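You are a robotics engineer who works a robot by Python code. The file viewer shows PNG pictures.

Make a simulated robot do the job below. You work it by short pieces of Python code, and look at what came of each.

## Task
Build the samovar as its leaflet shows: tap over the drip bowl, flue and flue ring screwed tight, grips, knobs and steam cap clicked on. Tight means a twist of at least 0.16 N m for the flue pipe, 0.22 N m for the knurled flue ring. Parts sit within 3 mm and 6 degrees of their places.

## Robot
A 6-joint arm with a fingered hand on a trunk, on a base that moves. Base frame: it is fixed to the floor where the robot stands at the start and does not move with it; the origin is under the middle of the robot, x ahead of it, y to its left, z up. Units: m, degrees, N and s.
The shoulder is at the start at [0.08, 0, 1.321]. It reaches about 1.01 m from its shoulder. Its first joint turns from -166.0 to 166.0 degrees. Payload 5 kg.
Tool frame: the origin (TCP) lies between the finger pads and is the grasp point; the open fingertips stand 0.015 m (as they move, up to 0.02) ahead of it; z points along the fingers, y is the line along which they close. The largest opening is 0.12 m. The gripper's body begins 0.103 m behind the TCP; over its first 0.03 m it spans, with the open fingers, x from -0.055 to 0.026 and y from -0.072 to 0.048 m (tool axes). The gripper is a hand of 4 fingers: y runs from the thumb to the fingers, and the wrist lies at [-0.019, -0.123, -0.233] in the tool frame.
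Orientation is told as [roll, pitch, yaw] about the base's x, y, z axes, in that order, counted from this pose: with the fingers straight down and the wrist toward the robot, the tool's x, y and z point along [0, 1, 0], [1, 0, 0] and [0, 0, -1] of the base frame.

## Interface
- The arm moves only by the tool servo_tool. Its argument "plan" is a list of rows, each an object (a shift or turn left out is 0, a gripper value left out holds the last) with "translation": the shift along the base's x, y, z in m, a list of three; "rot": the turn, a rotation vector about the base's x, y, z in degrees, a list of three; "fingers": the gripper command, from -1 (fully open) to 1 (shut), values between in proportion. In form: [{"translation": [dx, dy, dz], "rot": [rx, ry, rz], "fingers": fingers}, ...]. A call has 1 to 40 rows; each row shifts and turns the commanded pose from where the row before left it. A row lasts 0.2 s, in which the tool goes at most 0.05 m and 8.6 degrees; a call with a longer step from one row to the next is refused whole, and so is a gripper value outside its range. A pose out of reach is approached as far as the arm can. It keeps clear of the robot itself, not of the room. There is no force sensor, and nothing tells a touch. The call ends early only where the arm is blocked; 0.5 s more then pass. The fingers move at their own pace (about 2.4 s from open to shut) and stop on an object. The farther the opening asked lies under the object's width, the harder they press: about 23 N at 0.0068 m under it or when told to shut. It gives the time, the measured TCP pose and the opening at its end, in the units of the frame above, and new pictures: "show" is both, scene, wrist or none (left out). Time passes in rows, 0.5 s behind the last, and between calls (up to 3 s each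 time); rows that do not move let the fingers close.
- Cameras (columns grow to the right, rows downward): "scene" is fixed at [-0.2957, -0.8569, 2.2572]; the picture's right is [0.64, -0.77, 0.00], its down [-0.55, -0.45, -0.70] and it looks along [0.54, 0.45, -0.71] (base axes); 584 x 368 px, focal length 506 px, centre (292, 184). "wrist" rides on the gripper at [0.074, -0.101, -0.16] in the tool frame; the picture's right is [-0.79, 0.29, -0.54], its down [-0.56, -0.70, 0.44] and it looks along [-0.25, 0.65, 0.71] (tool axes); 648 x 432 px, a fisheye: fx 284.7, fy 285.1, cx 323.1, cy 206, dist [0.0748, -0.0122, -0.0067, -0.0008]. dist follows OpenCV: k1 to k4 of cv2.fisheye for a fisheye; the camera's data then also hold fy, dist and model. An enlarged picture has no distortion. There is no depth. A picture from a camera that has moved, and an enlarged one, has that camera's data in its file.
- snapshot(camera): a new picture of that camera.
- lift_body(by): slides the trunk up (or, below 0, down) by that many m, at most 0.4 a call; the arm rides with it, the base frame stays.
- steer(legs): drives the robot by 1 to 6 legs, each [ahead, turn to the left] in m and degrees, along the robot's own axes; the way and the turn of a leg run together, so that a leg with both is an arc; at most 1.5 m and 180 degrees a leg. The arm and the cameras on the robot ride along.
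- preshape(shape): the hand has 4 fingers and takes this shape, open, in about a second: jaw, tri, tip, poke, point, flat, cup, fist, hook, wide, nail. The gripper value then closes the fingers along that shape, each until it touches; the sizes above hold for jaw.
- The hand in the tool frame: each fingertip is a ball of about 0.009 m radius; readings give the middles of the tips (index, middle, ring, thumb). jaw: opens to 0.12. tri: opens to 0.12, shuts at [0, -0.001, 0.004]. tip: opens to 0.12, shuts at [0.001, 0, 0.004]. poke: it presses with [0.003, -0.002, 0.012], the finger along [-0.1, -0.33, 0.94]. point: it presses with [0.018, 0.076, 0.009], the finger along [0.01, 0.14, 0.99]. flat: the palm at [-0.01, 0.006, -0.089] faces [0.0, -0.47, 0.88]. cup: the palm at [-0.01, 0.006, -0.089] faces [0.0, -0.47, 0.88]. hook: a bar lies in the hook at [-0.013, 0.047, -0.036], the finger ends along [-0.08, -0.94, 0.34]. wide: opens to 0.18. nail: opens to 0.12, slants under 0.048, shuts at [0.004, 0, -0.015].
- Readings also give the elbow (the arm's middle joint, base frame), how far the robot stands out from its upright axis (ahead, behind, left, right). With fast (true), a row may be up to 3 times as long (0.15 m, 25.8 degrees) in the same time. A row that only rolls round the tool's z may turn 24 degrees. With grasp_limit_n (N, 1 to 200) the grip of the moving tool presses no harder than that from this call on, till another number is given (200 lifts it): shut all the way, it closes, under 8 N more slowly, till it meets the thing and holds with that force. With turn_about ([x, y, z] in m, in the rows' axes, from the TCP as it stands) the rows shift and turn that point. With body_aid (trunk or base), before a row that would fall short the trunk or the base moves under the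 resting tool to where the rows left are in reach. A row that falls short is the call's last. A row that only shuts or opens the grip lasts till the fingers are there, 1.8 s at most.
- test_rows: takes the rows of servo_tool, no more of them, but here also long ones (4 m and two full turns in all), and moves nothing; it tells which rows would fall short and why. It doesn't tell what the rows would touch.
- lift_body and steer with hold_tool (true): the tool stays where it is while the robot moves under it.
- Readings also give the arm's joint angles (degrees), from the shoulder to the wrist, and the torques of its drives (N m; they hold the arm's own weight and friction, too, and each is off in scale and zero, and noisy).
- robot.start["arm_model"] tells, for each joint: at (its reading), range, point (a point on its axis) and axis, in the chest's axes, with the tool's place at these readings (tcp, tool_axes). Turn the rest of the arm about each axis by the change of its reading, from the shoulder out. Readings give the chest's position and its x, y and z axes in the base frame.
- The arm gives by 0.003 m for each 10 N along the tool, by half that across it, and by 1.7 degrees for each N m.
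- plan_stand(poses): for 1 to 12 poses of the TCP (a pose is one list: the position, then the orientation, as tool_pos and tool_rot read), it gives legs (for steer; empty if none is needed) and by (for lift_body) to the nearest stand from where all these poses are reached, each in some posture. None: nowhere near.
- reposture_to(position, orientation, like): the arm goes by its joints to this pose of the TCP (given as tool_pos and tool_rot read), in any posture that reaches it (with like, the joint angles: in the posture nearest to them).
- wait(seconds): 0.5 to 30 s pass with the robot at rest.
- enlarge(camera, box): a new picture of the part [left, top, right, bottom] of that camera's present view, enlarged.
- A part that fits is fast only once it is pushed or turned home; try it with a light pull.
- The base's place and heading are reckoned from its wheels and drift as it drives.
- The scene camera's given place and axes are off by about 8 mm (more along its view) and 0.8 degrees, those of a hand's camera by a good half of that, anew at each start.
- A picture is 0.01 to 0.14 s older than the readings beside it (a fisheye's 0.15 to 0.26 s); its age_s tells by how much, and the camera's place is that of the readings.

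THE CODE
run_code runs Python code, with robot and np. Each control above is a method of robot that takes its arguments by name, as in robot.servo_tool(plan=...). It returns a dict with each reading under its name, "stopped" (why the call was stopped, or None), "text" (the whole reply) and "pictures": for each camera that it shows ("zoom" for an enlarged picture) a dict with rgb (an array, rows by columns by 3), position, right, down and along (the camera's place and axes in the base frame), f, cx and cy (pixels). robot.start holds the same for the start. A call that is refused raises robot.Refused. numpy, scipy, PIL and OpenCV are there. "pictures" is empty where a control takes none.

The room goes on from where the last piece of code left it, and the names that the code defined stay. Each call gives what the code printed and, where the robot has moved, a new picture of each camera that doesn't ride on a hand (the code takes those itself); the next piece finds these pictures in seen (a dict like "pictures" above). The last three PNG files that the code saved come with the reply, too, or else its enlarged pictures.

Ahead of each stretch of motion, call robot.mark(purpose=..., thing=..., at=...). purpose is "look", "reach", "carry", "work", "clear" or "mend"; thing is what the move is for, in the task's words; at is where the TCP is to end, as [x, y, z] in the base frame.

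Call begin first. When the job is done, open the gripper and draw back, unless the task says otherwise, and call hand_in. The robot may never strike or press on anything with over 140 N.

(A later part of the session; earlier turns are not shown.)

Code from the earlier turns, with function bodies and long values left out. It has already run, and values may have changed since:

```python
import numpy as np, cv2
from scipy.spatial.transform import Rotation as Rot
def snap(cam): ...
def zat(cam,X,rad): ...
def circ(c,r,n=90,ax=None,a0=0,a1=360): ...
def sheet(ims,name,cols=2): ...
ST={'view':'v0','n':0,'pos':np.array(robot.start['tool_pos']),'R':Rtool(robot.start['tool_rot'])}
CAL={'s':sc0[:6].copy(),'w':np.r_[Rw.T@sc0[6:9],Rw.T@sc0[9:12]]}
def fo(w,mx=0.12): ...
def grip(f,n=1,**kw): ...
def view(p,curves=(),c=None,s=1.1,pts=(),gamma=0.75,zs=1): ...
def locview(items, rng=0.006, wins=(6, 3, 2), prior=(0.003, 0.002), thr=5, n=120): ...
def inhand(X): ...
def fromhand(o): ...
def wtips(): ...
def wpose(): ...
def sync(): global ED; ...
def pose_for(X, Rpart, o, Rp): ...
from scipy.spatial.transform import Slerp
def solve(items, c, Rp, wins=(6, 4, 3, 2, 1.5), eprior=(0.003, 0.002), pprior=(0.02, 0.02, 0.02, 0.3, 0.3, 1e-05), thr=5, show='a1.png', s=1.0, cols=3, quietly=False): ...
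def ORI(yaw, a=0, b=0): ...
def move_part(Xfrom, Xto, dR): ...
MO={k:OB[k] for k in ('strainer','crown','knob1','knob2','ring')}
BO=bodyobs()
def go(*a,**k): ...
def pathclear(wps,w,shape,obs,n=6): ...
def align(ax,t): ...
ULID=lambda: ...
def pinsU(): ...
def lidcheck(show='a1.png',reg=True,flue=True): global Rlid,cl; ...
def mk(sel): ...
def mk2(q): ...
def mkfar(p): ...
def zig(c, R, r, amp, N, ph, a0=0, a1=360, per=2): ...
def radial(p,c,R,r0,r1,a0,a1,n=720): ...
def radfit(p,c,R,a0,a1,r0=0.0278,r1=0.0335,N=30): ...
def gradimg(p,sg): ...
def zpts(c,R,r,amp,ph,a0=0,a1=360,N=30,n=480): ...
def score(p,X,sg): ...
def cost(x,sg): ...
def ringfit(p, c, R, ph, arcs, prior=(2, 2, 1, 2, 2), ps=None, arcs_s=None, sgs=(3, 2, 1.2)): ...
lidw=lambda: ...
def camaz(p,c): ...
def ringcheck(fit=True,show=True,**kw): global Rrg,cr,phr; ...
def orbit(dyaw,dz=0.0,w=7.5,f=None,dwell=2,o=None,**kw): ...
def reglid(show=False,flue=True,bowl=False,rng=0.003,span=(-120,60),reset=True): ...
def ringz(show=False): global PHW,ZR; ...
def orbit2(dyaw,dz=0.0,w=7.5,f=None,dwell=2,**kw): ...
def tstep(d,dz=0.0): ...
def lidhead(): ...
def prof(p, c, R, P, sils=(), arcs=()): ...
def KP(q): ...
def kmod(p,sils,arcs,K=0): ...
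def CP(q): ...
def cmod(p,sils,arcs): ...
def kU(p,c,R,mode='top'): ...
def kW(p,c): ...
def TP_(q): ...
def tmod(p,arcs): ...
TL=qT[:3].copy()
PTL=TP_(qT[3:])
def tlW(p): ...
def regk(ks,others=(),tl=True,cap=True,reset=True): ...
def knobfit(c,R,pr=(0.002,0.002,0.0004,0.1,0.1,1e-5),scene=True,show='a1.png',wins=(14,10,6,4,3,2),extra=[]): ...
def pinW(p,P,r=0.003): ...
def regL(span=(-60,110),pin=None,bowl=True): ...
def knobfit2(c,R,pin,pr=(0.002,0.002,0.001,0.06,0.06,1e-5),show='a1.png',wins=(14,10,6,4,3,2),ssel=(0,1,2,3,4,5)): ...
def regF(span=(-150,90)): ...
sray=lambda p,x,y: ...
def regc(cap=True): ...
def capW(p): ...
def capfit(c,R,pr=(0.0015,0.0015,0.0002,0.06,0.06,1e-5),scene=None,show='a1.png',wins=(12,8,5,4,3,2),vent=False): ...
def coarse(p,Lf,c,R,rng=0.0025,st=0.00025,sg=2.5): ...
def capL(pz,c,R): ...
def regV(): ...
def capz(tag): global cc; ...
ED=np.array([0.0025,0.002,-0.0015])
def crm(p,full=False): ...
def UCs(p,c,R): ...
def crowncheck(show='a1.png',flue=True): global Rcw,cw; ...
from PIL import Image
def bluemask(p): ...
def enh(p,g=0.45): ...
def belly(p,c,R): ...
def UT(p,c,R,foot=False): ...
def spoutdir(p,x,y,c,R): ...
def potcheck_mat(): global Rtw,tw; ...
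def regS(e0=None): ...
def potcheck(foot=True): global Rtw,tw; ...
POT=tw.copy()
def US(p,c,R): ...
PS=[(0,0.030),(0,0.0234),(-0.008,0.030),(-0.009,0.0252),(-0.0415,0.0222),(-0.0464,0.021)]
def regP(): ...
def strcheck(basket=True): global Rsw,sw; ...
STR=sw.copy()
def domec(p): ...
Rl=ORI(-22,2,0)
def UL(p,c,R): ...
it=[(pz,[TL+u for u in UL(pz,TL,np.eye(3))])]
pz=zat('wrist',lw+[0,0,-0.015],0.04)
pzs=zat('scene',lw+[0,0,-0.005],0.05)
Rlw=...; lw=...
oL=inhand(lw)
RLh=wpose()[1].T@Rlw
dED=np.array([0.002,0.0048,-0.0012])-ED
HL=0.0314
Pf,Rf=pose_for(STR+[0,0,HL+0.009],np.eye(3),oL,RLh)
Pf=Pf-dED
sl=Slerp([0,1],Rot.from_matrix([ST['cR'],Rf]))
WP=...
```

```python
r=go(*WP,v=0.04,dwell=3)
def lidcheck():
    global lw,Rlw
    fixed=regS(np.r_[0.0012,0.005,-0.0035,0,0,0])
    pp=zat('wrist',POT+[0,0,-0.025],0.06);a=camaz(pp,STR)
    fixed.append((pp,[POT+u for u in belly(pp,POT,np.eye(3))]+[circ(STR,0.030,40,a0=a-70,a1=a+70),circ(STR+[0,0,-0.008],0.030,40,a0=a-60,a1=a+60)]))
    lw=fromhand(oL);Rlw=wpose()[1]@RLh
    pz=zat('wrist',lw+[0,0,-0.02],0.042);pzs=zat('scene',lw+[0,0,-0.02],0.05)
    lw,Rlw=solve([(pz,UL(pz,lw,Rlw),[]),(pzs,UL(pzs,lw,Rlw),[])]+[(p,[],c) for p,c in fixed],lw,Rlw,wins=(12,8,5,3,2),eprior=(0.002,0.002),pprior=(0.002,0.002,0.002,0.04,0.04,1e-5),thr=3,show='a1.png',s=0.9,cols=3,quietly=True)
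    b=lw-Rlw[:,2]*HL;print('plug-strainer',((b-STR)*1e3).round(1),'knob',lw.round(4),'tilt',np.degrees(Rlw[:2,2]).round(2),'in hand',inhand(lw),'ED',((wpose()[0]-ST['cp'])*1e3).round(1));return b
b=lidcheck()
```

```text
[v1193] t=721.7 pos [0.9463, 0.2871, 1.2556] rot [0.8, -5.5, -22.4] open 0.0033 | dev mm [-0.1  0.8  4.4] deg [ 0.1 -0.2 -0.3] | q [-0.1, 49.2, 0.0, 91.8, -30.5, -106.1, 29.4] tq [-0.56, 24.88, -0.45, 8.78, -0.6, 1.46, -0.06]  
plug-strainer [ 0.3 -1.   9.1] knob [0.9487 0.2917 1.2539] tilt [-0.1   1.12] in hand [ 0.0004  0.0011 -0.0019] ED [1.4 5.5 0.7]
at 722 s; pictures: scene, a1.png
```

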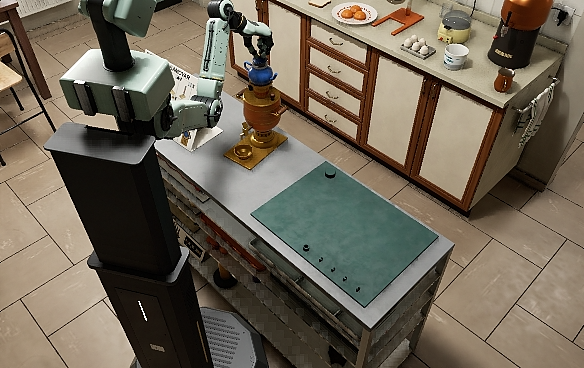

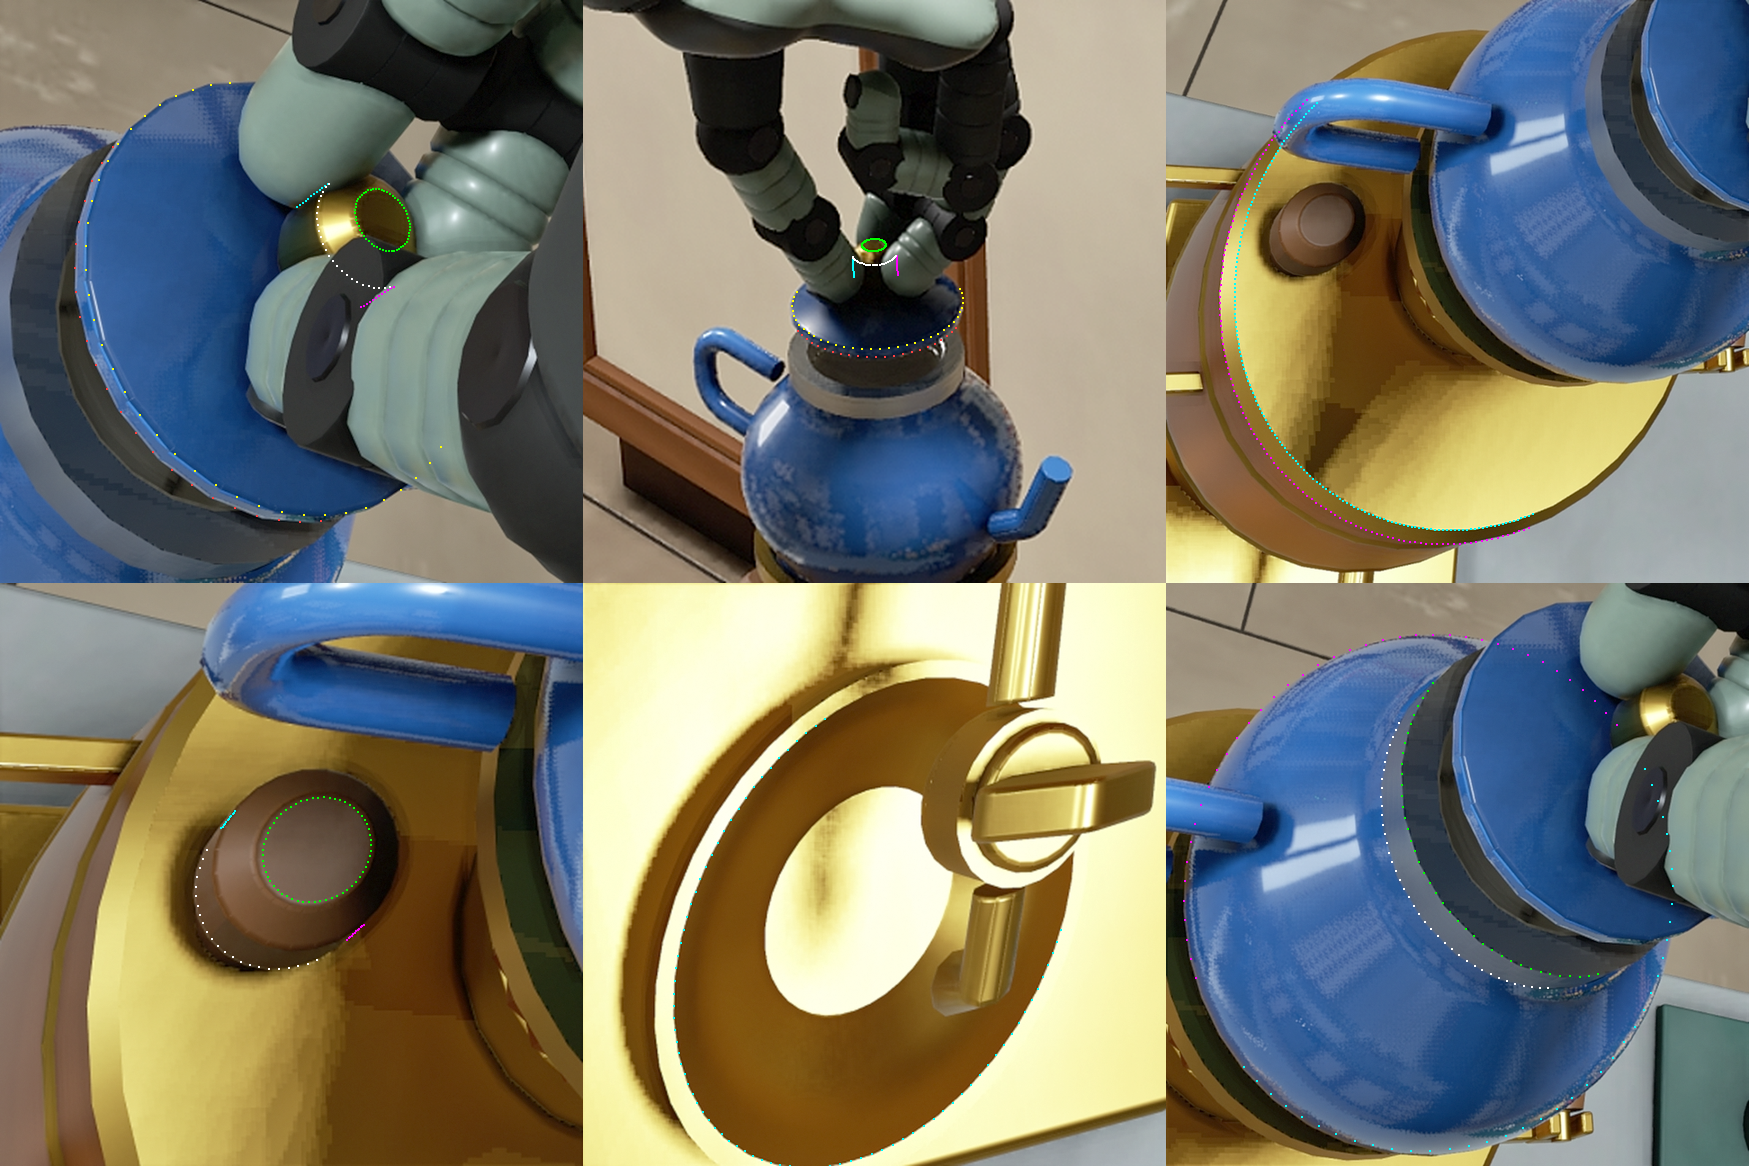

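```python
oL=inhand(lw);RLh=wpose()[1].T@Rlw
P1,R1=move_part(b,STR+[0,0,-0.003],align(Rlw[:,2],np.array([0,0,1.])))
r=go((P1+[0,0,0.007],R1,None,0.005),(P1,R1,None,0.003),dwell=3)
b=lidcheck()
```

```text
[v1194] t=723.6 pos [0.9476, 0.2875, 1.2415] rot [1.7, -4.9, -22.3] open 0.0027 | dev mm [1.4 0.8 2.4] deg [ 0.  -0.1 -0.1] | q [0.2, 48.0, 0.0, 91.9, -29.3, -105.2, 30.5] tq [-0.43, 25.67, -1.36, 9.85, -0.58, 1.63, 0.09]  
plug-strainer [ 0.7 -0.1 -3.5] knob [0.9491 0.2921 1.2413] tilt [-0.17  0.16] in hand [ 0.0006  0.001  -0.002 ] ED [ 2.   5.3 -0. ]
at 724 s; pictures: scene, a1.png
```

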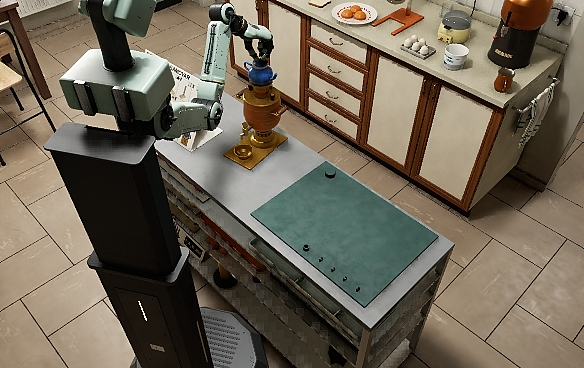

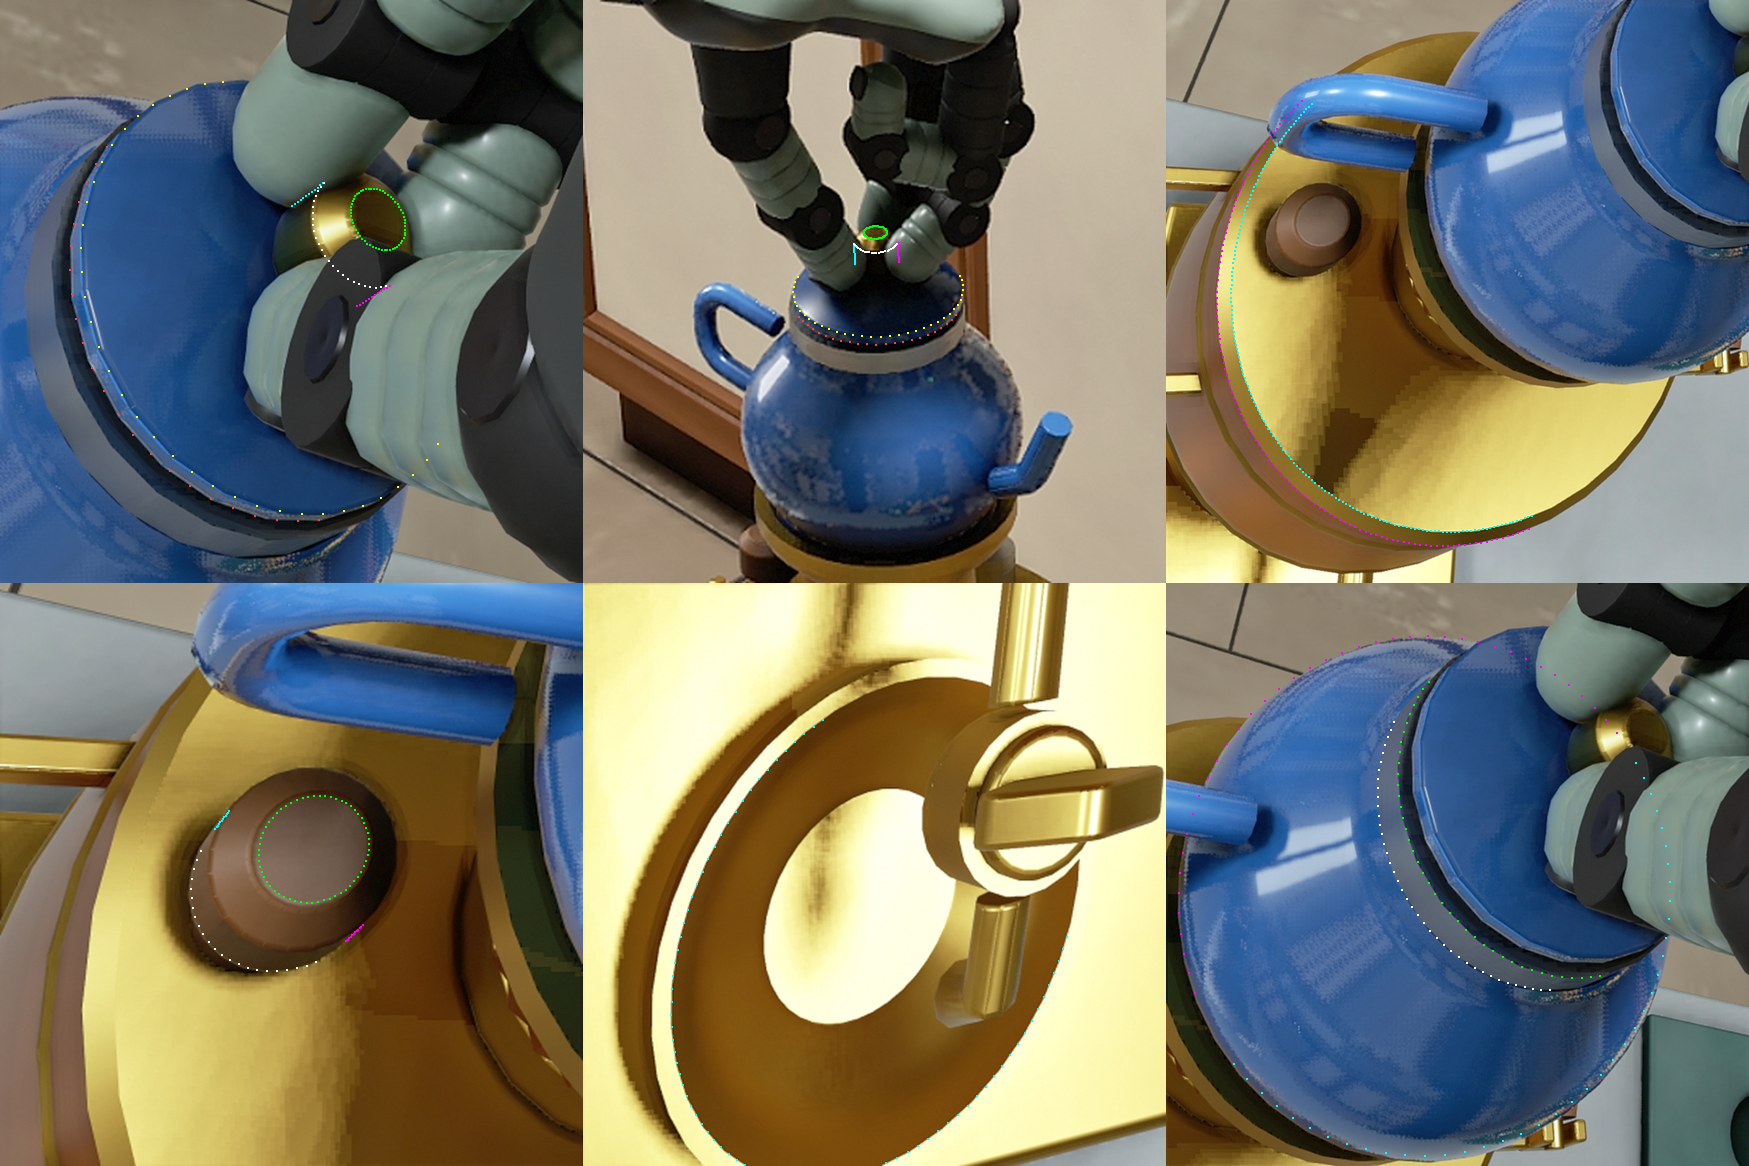

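```python
robot.mark(purpose='work',thing='teapot lid',at=[0.949,0.292,1.236])
r=go((ST['cp']+[-0.0005,0,-0.0058],ST['cR'],None,0.003),dwell=3)
b=lidcheck()
```

```text
[v1195] t=725.2 pos [0.9469, 0.2876, 1.2394] rot [1.8, -4.9, -22.3] open 0.002 | dev mm [1.2 0.9 6.1] deg [ 0.1 -0.1 -0.1] | q [0.3, 47.6, 0.0, 92.0, -29.1, -104.9, 30.7] tq [-0.43, 21.83, -1.02, 7.67, -0.22, 0.61, -0.03]  
plug-strainer [ 0.3 -0.6 -6.4] knob [0.9488 0.2914 1.2384] tilt [-0.11 -0.15] in hand [ 0.0005  0.0015 -0.0019] ED [1.7 4.9 3.1]
at 725 s; pictures: scene, a1.png
```

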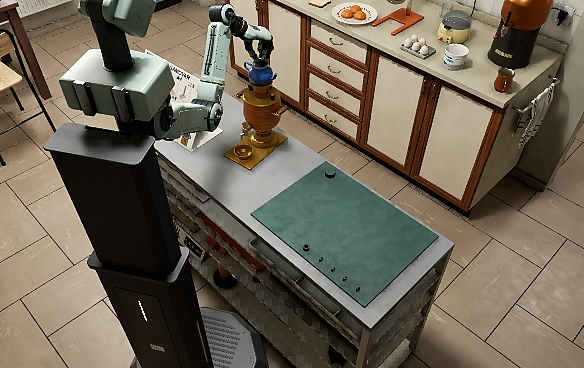

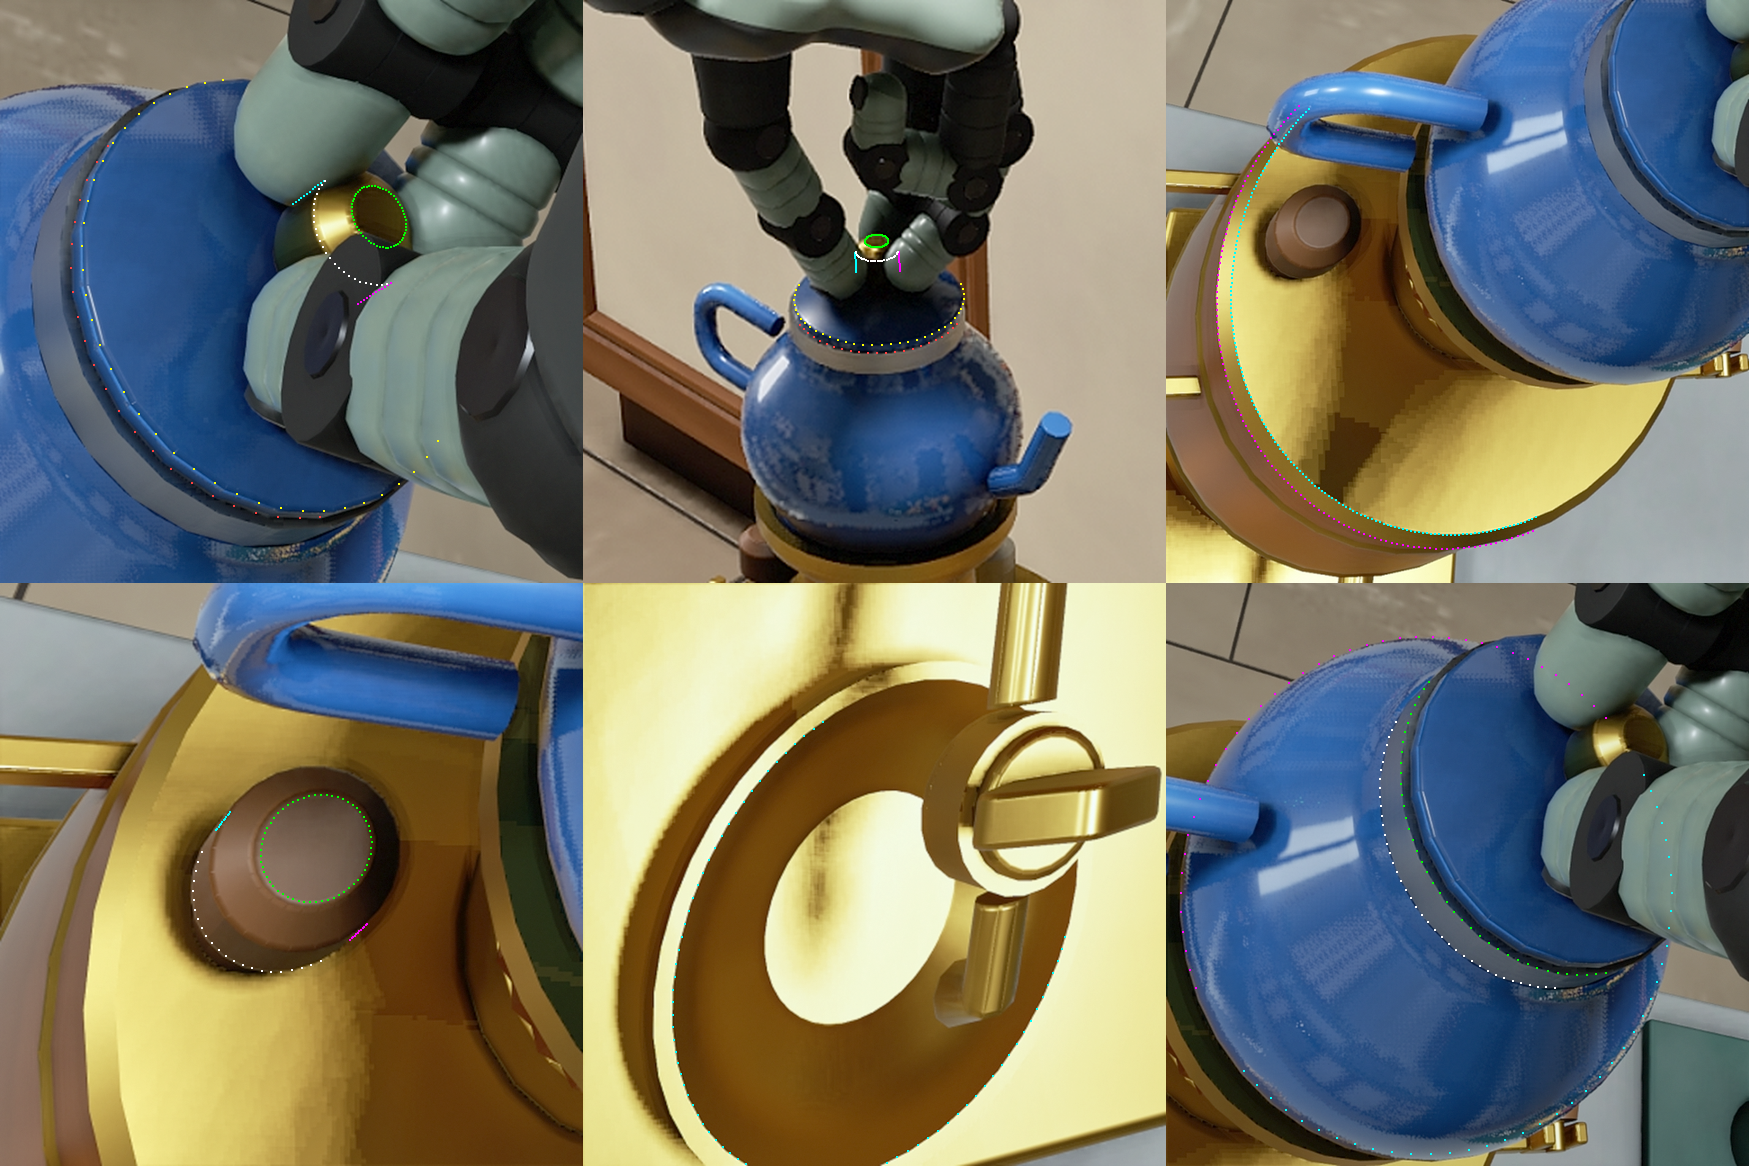

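```python
TLW=lw.copy();BO['tlid']=(TLW[0],TLW[1],0.029,STR[2],TLW[2]-0.016);BO['tknob']=(TLW[0],TLW[1],0.0075,STR[2],TLW[2])
c0=ST['cp'].copy();Rc=ST['cR'].copy()
END=np.array([0.80,0.02,1.21]);Re=ORI(-22,12,0)
WP=[(c0+[0,0,0.04],Rc,fo(0.05),0.015),(np.array([0.90,0.17,1.275]),ORI(-22,9,0),-0.5),(END,Re,-1)]
pathclear(WP,0.06,'tri',BO)
robot.mark(purpose='clear',thing='teapot lid',at=[float(x) for x in END])
r=go((c0+[0,0,0.003],Rc,None,0.003),dwell=0)
r=grip(fo(0.032))
r=go(*WP,v=0.04,dwell=2)
pa=zat('scene',np.array([0.92,0.29,1.04]),0.25)
pzs=zat('scene',POT+[0,0,-0.02],0.085)
sheet([view(pa,s=1.5),view(pzs,[POT+u for u in belly(pzs,POT,np.eye(3))]+[STR+u for u in prof(pzs,STR,np.eye(3),PS,[(0,2)],[(0,-90,90),(2,-75,75)])]+[TLW+u for u in UL(pzs,TLW,np.eye(3))],s=1.5)],'a1.png')
```

```text
[0.946 0.287 1.273] (('thumb', 'tlid'), 5) q6 -108 q4 92 err 0.0
[0.9   0.17  1.275] (('thumb', 'tlid'), 37) q6 -112 q4 97 err 0.0
[0.8  0.02 1.21] (('index', 'spout'), 89) q6 -113 q4 118 err 0.0
[v1196] t=726.0 pos [0.9474, 0.2877, 1.2395] rot [1.7, -4.9, -22.3] open 0.0025 | dev mm [1.7 1.  3.2] deg [ 0.  -0.1 -0.1] | q [0.3, 47.7, 0.0, 92.0, -29.2, -105.0, 30.6] tq [-0.16, 24.11, -0.12, 9.09, -0.53, 1.36, -0.08]  
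[v1197] t=727.5 pos [0.9473, 0.2877, 1.2393] rot [1.7, -4.9, -22.3] open 0.0344 | dev mm [1.6 1.  3. ] deg [ 0.  -0.1 -0.1] | q [0.3, 47.6, 0.0, 92.0, -29.3, -104.9, 30.6] tq [-0.51, 25.68, -1.13, 9.04, -0.56, 1.55, 0.0]  
[v1198] t=730.7 pos [0.7995, 0.0207, 1.2125] rot [-0.2, -12.0, -22.3] open 0.1181 | dev mm [-0.5  0.7  2.5] deg [-0.2  0.1 -0.3] | q [26.5, 23.0, 0.0, 135.4, -16.5, -110.3, 7.8] tq [0.12, 14.83, -1.1, 8.51, 0.08, 1.72, 0.03]
at 731 s; pictures: scene, a1.png
```

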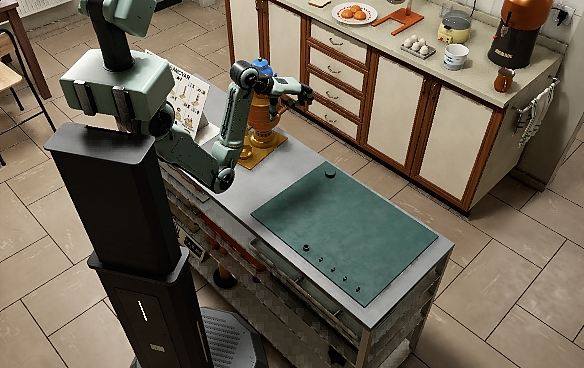

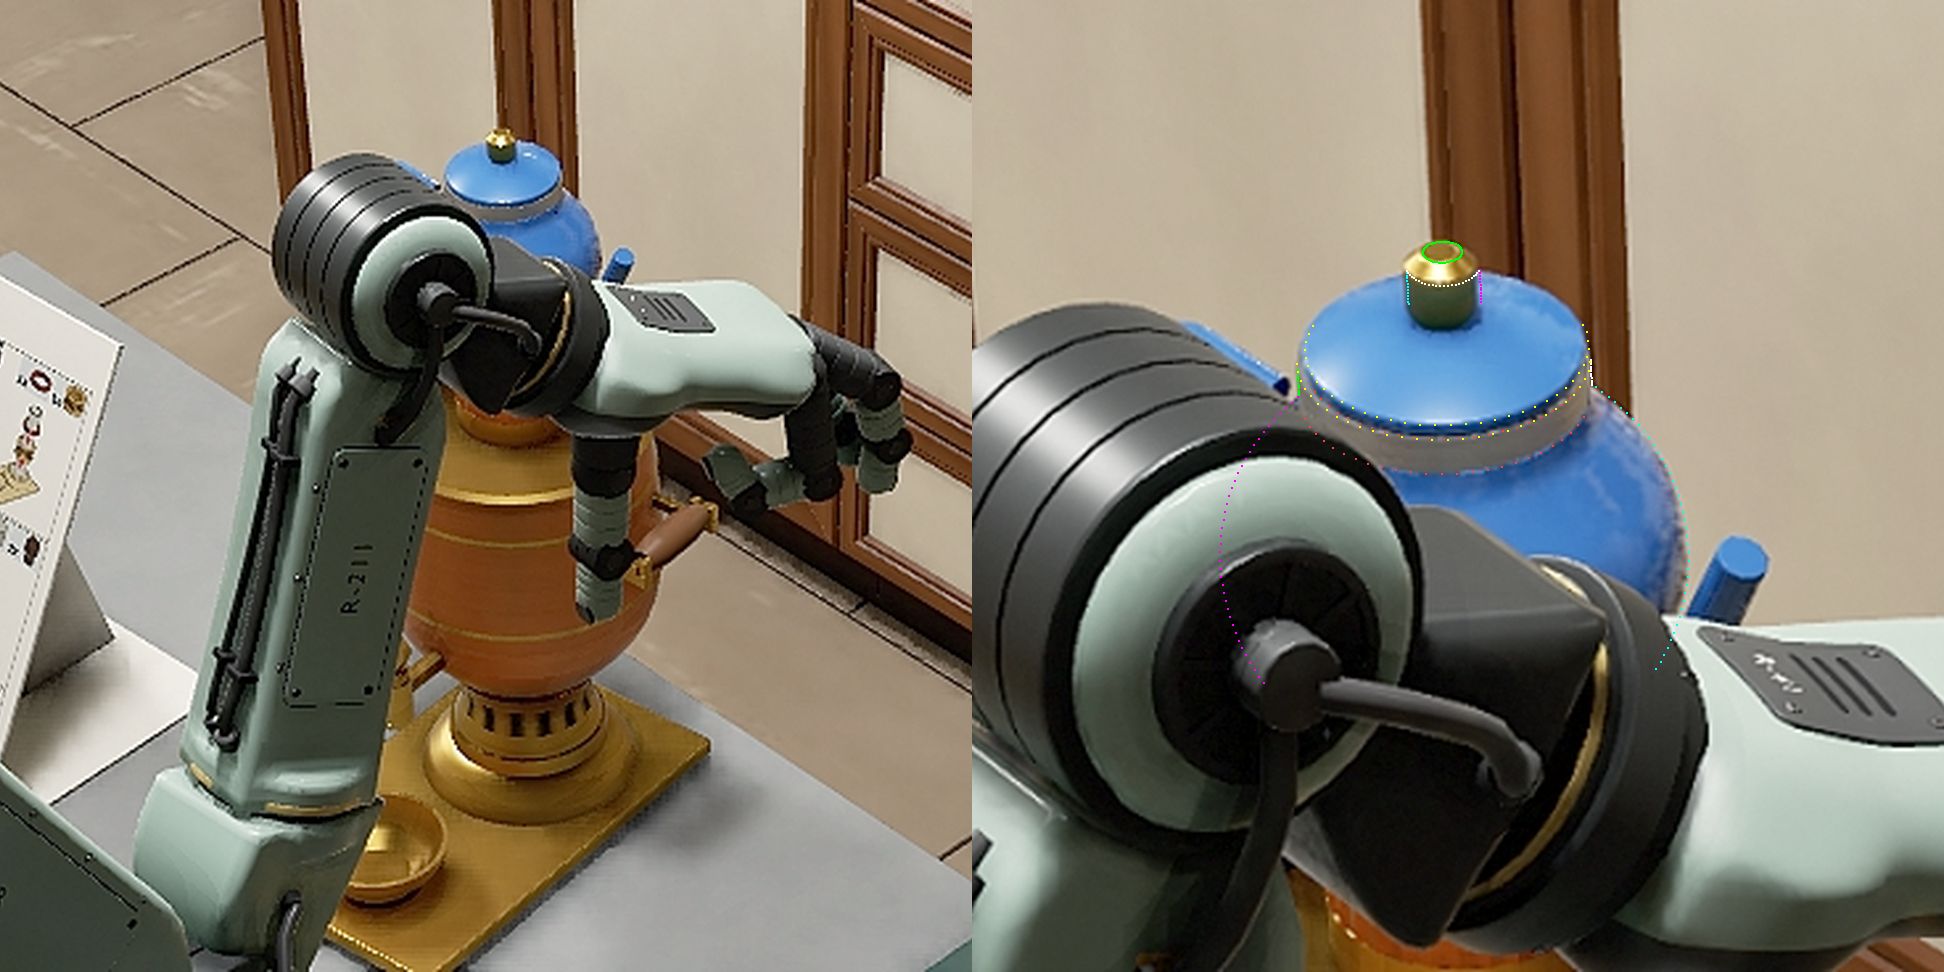

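```python
pw=snap('wrist');sheet([view(pw,s=1.8)],'a1.png',cols=1)
WP=[(np.array([0.77,-0.19,1.14]),ORI(-22,10,0),-1)]
pathclear(WP,0.118,'tri',{**BO,**MO})
```

```text
[ 0.77 -0.19  1.14] (('index', 'spout'), 249) q6 -108 q4 124 err 0.0
at 731 s; pictures: a1.png
```

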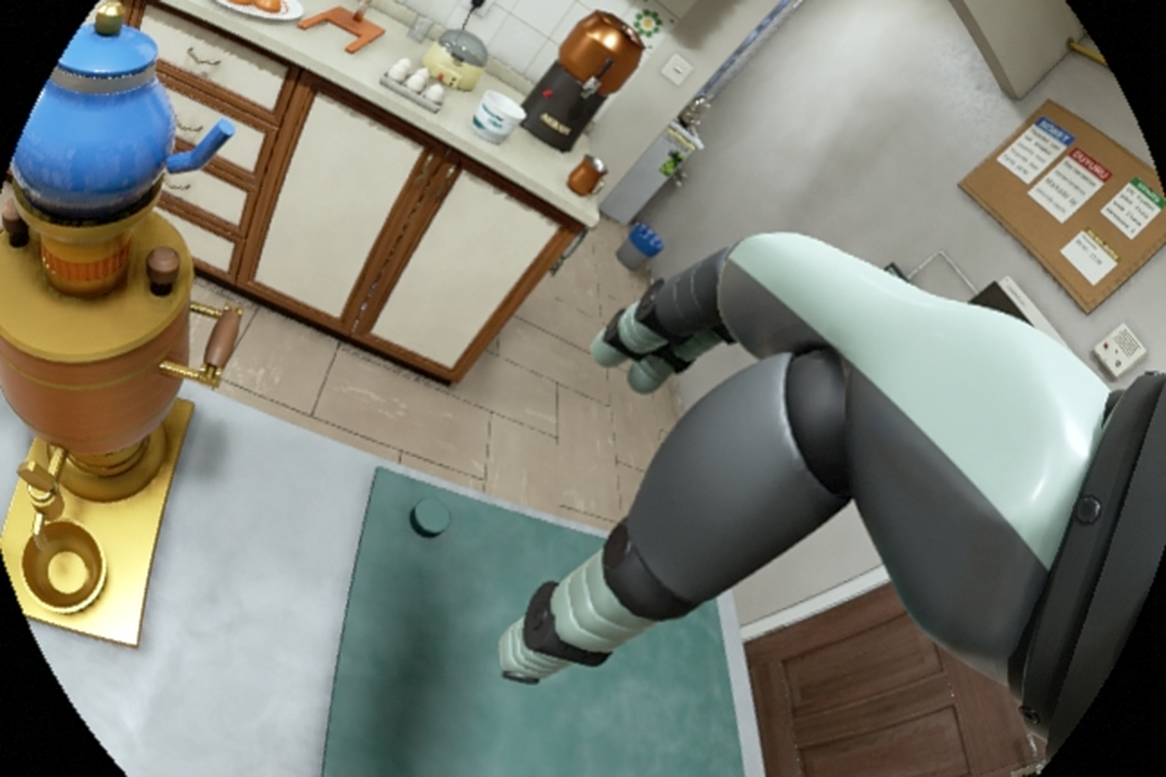

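```python
ims=[]
for box in ([0,0,140,140],[0,90,140,230],[0,220,140,360]):
    p=robot.enlarge(camera='wrist',box=box)['pictures']['zoom'];ims.append(Image.fromarray(p['rgb']))
W=sum(i.size[0] for i in ims);H=max(i.size[1] for i in ims)
S=Image.new('RGB',(W,H));x=0
for i in ims: S.paste(i,(x,0));x+=i.size[0]
S.save('a1.png')
pzs=zat('scene',TLW+[0,0,-0.02],0.05)
l2,R2=solve([(pzs,UL(pzs,TLW,np.eye(3)),[])],TLW,np.eye(3),wins=(6,3,2),pprior=(0.001,0.001,0.001,0.02,0.02,1e-5),thr=3,show='a2.png',s=1.0,cols=1)
print((l2-TLW)*1e3,np.degrees(R2[:2,2]),(l2-STR)*1e3)
```

```text
c [0.9487 0.2919 1.2388] tilt [0.29 0.11] hd 0.0 +- [0.6 0.6 0.5] [0.49 0.54 0.  ] | e [ 1.2  5.2 -0.9] [ 0.01 -0.1   0.03] [12, 11, 59, 26, 36, 23]
[-0.1366  0.4847  0.3874] [ 0.111 -0.292] [ 0.1162 -0.2476 25.4251]
at 731 s; pictures: a1.png, a2.png
```

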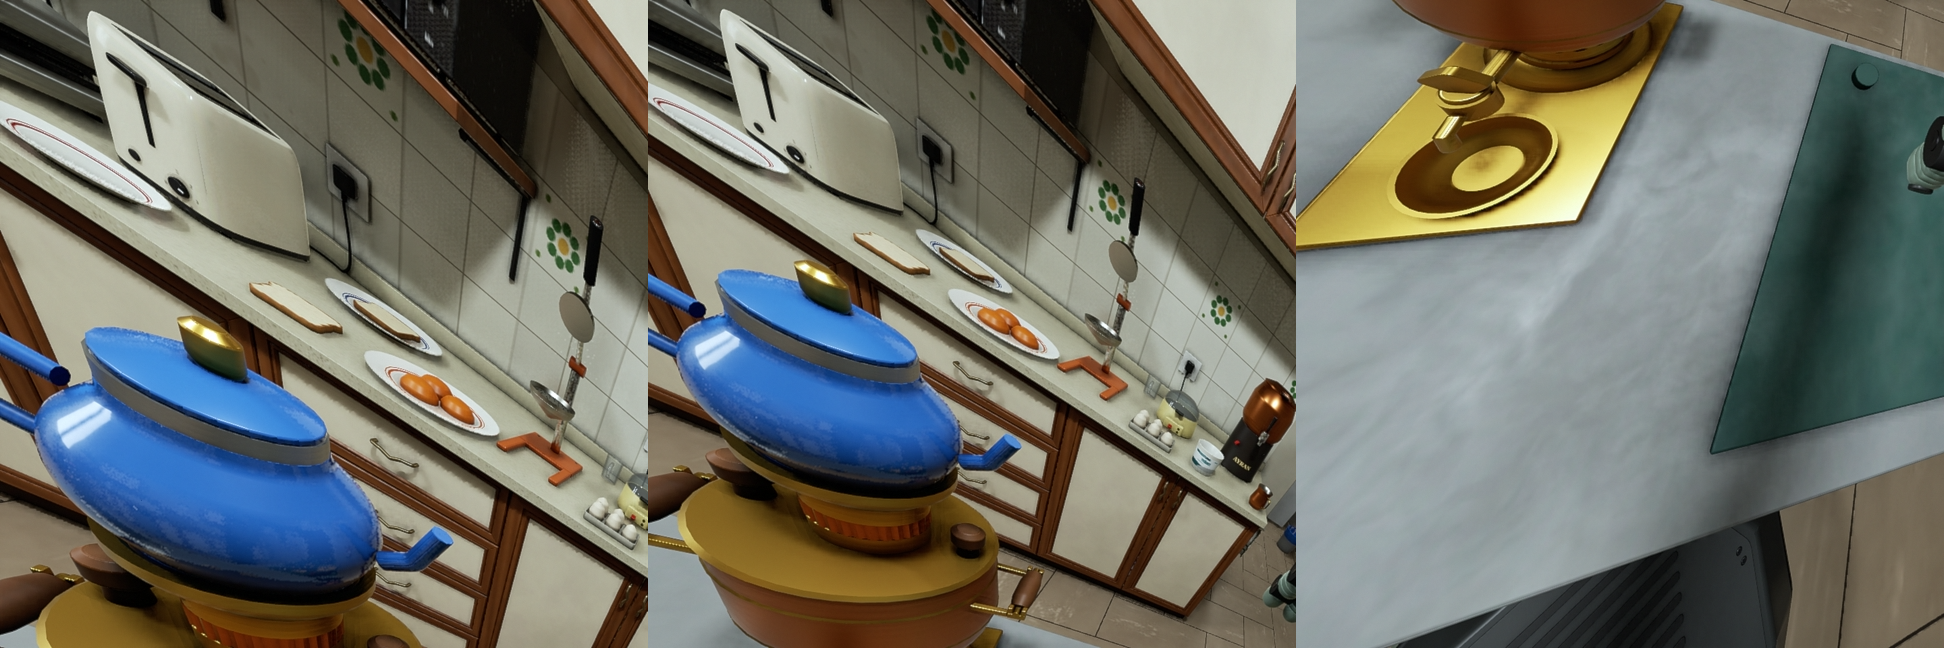

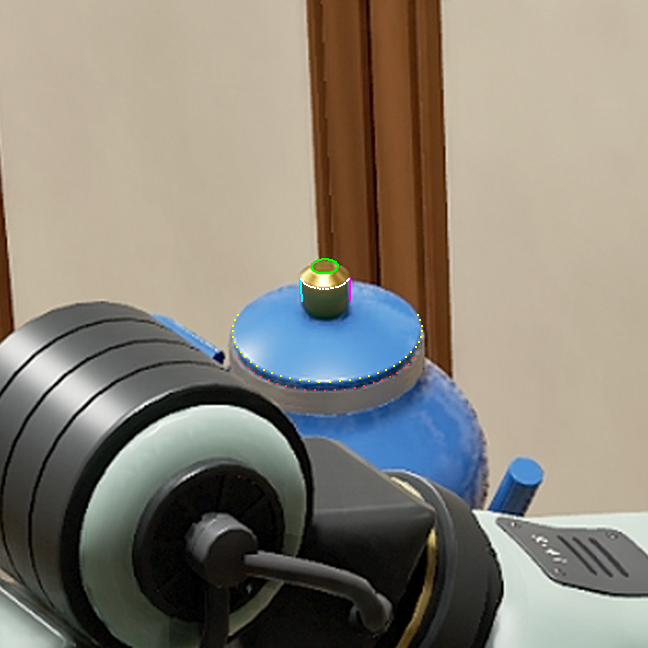

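Request:
hand_in()

```text
Handed in.
```

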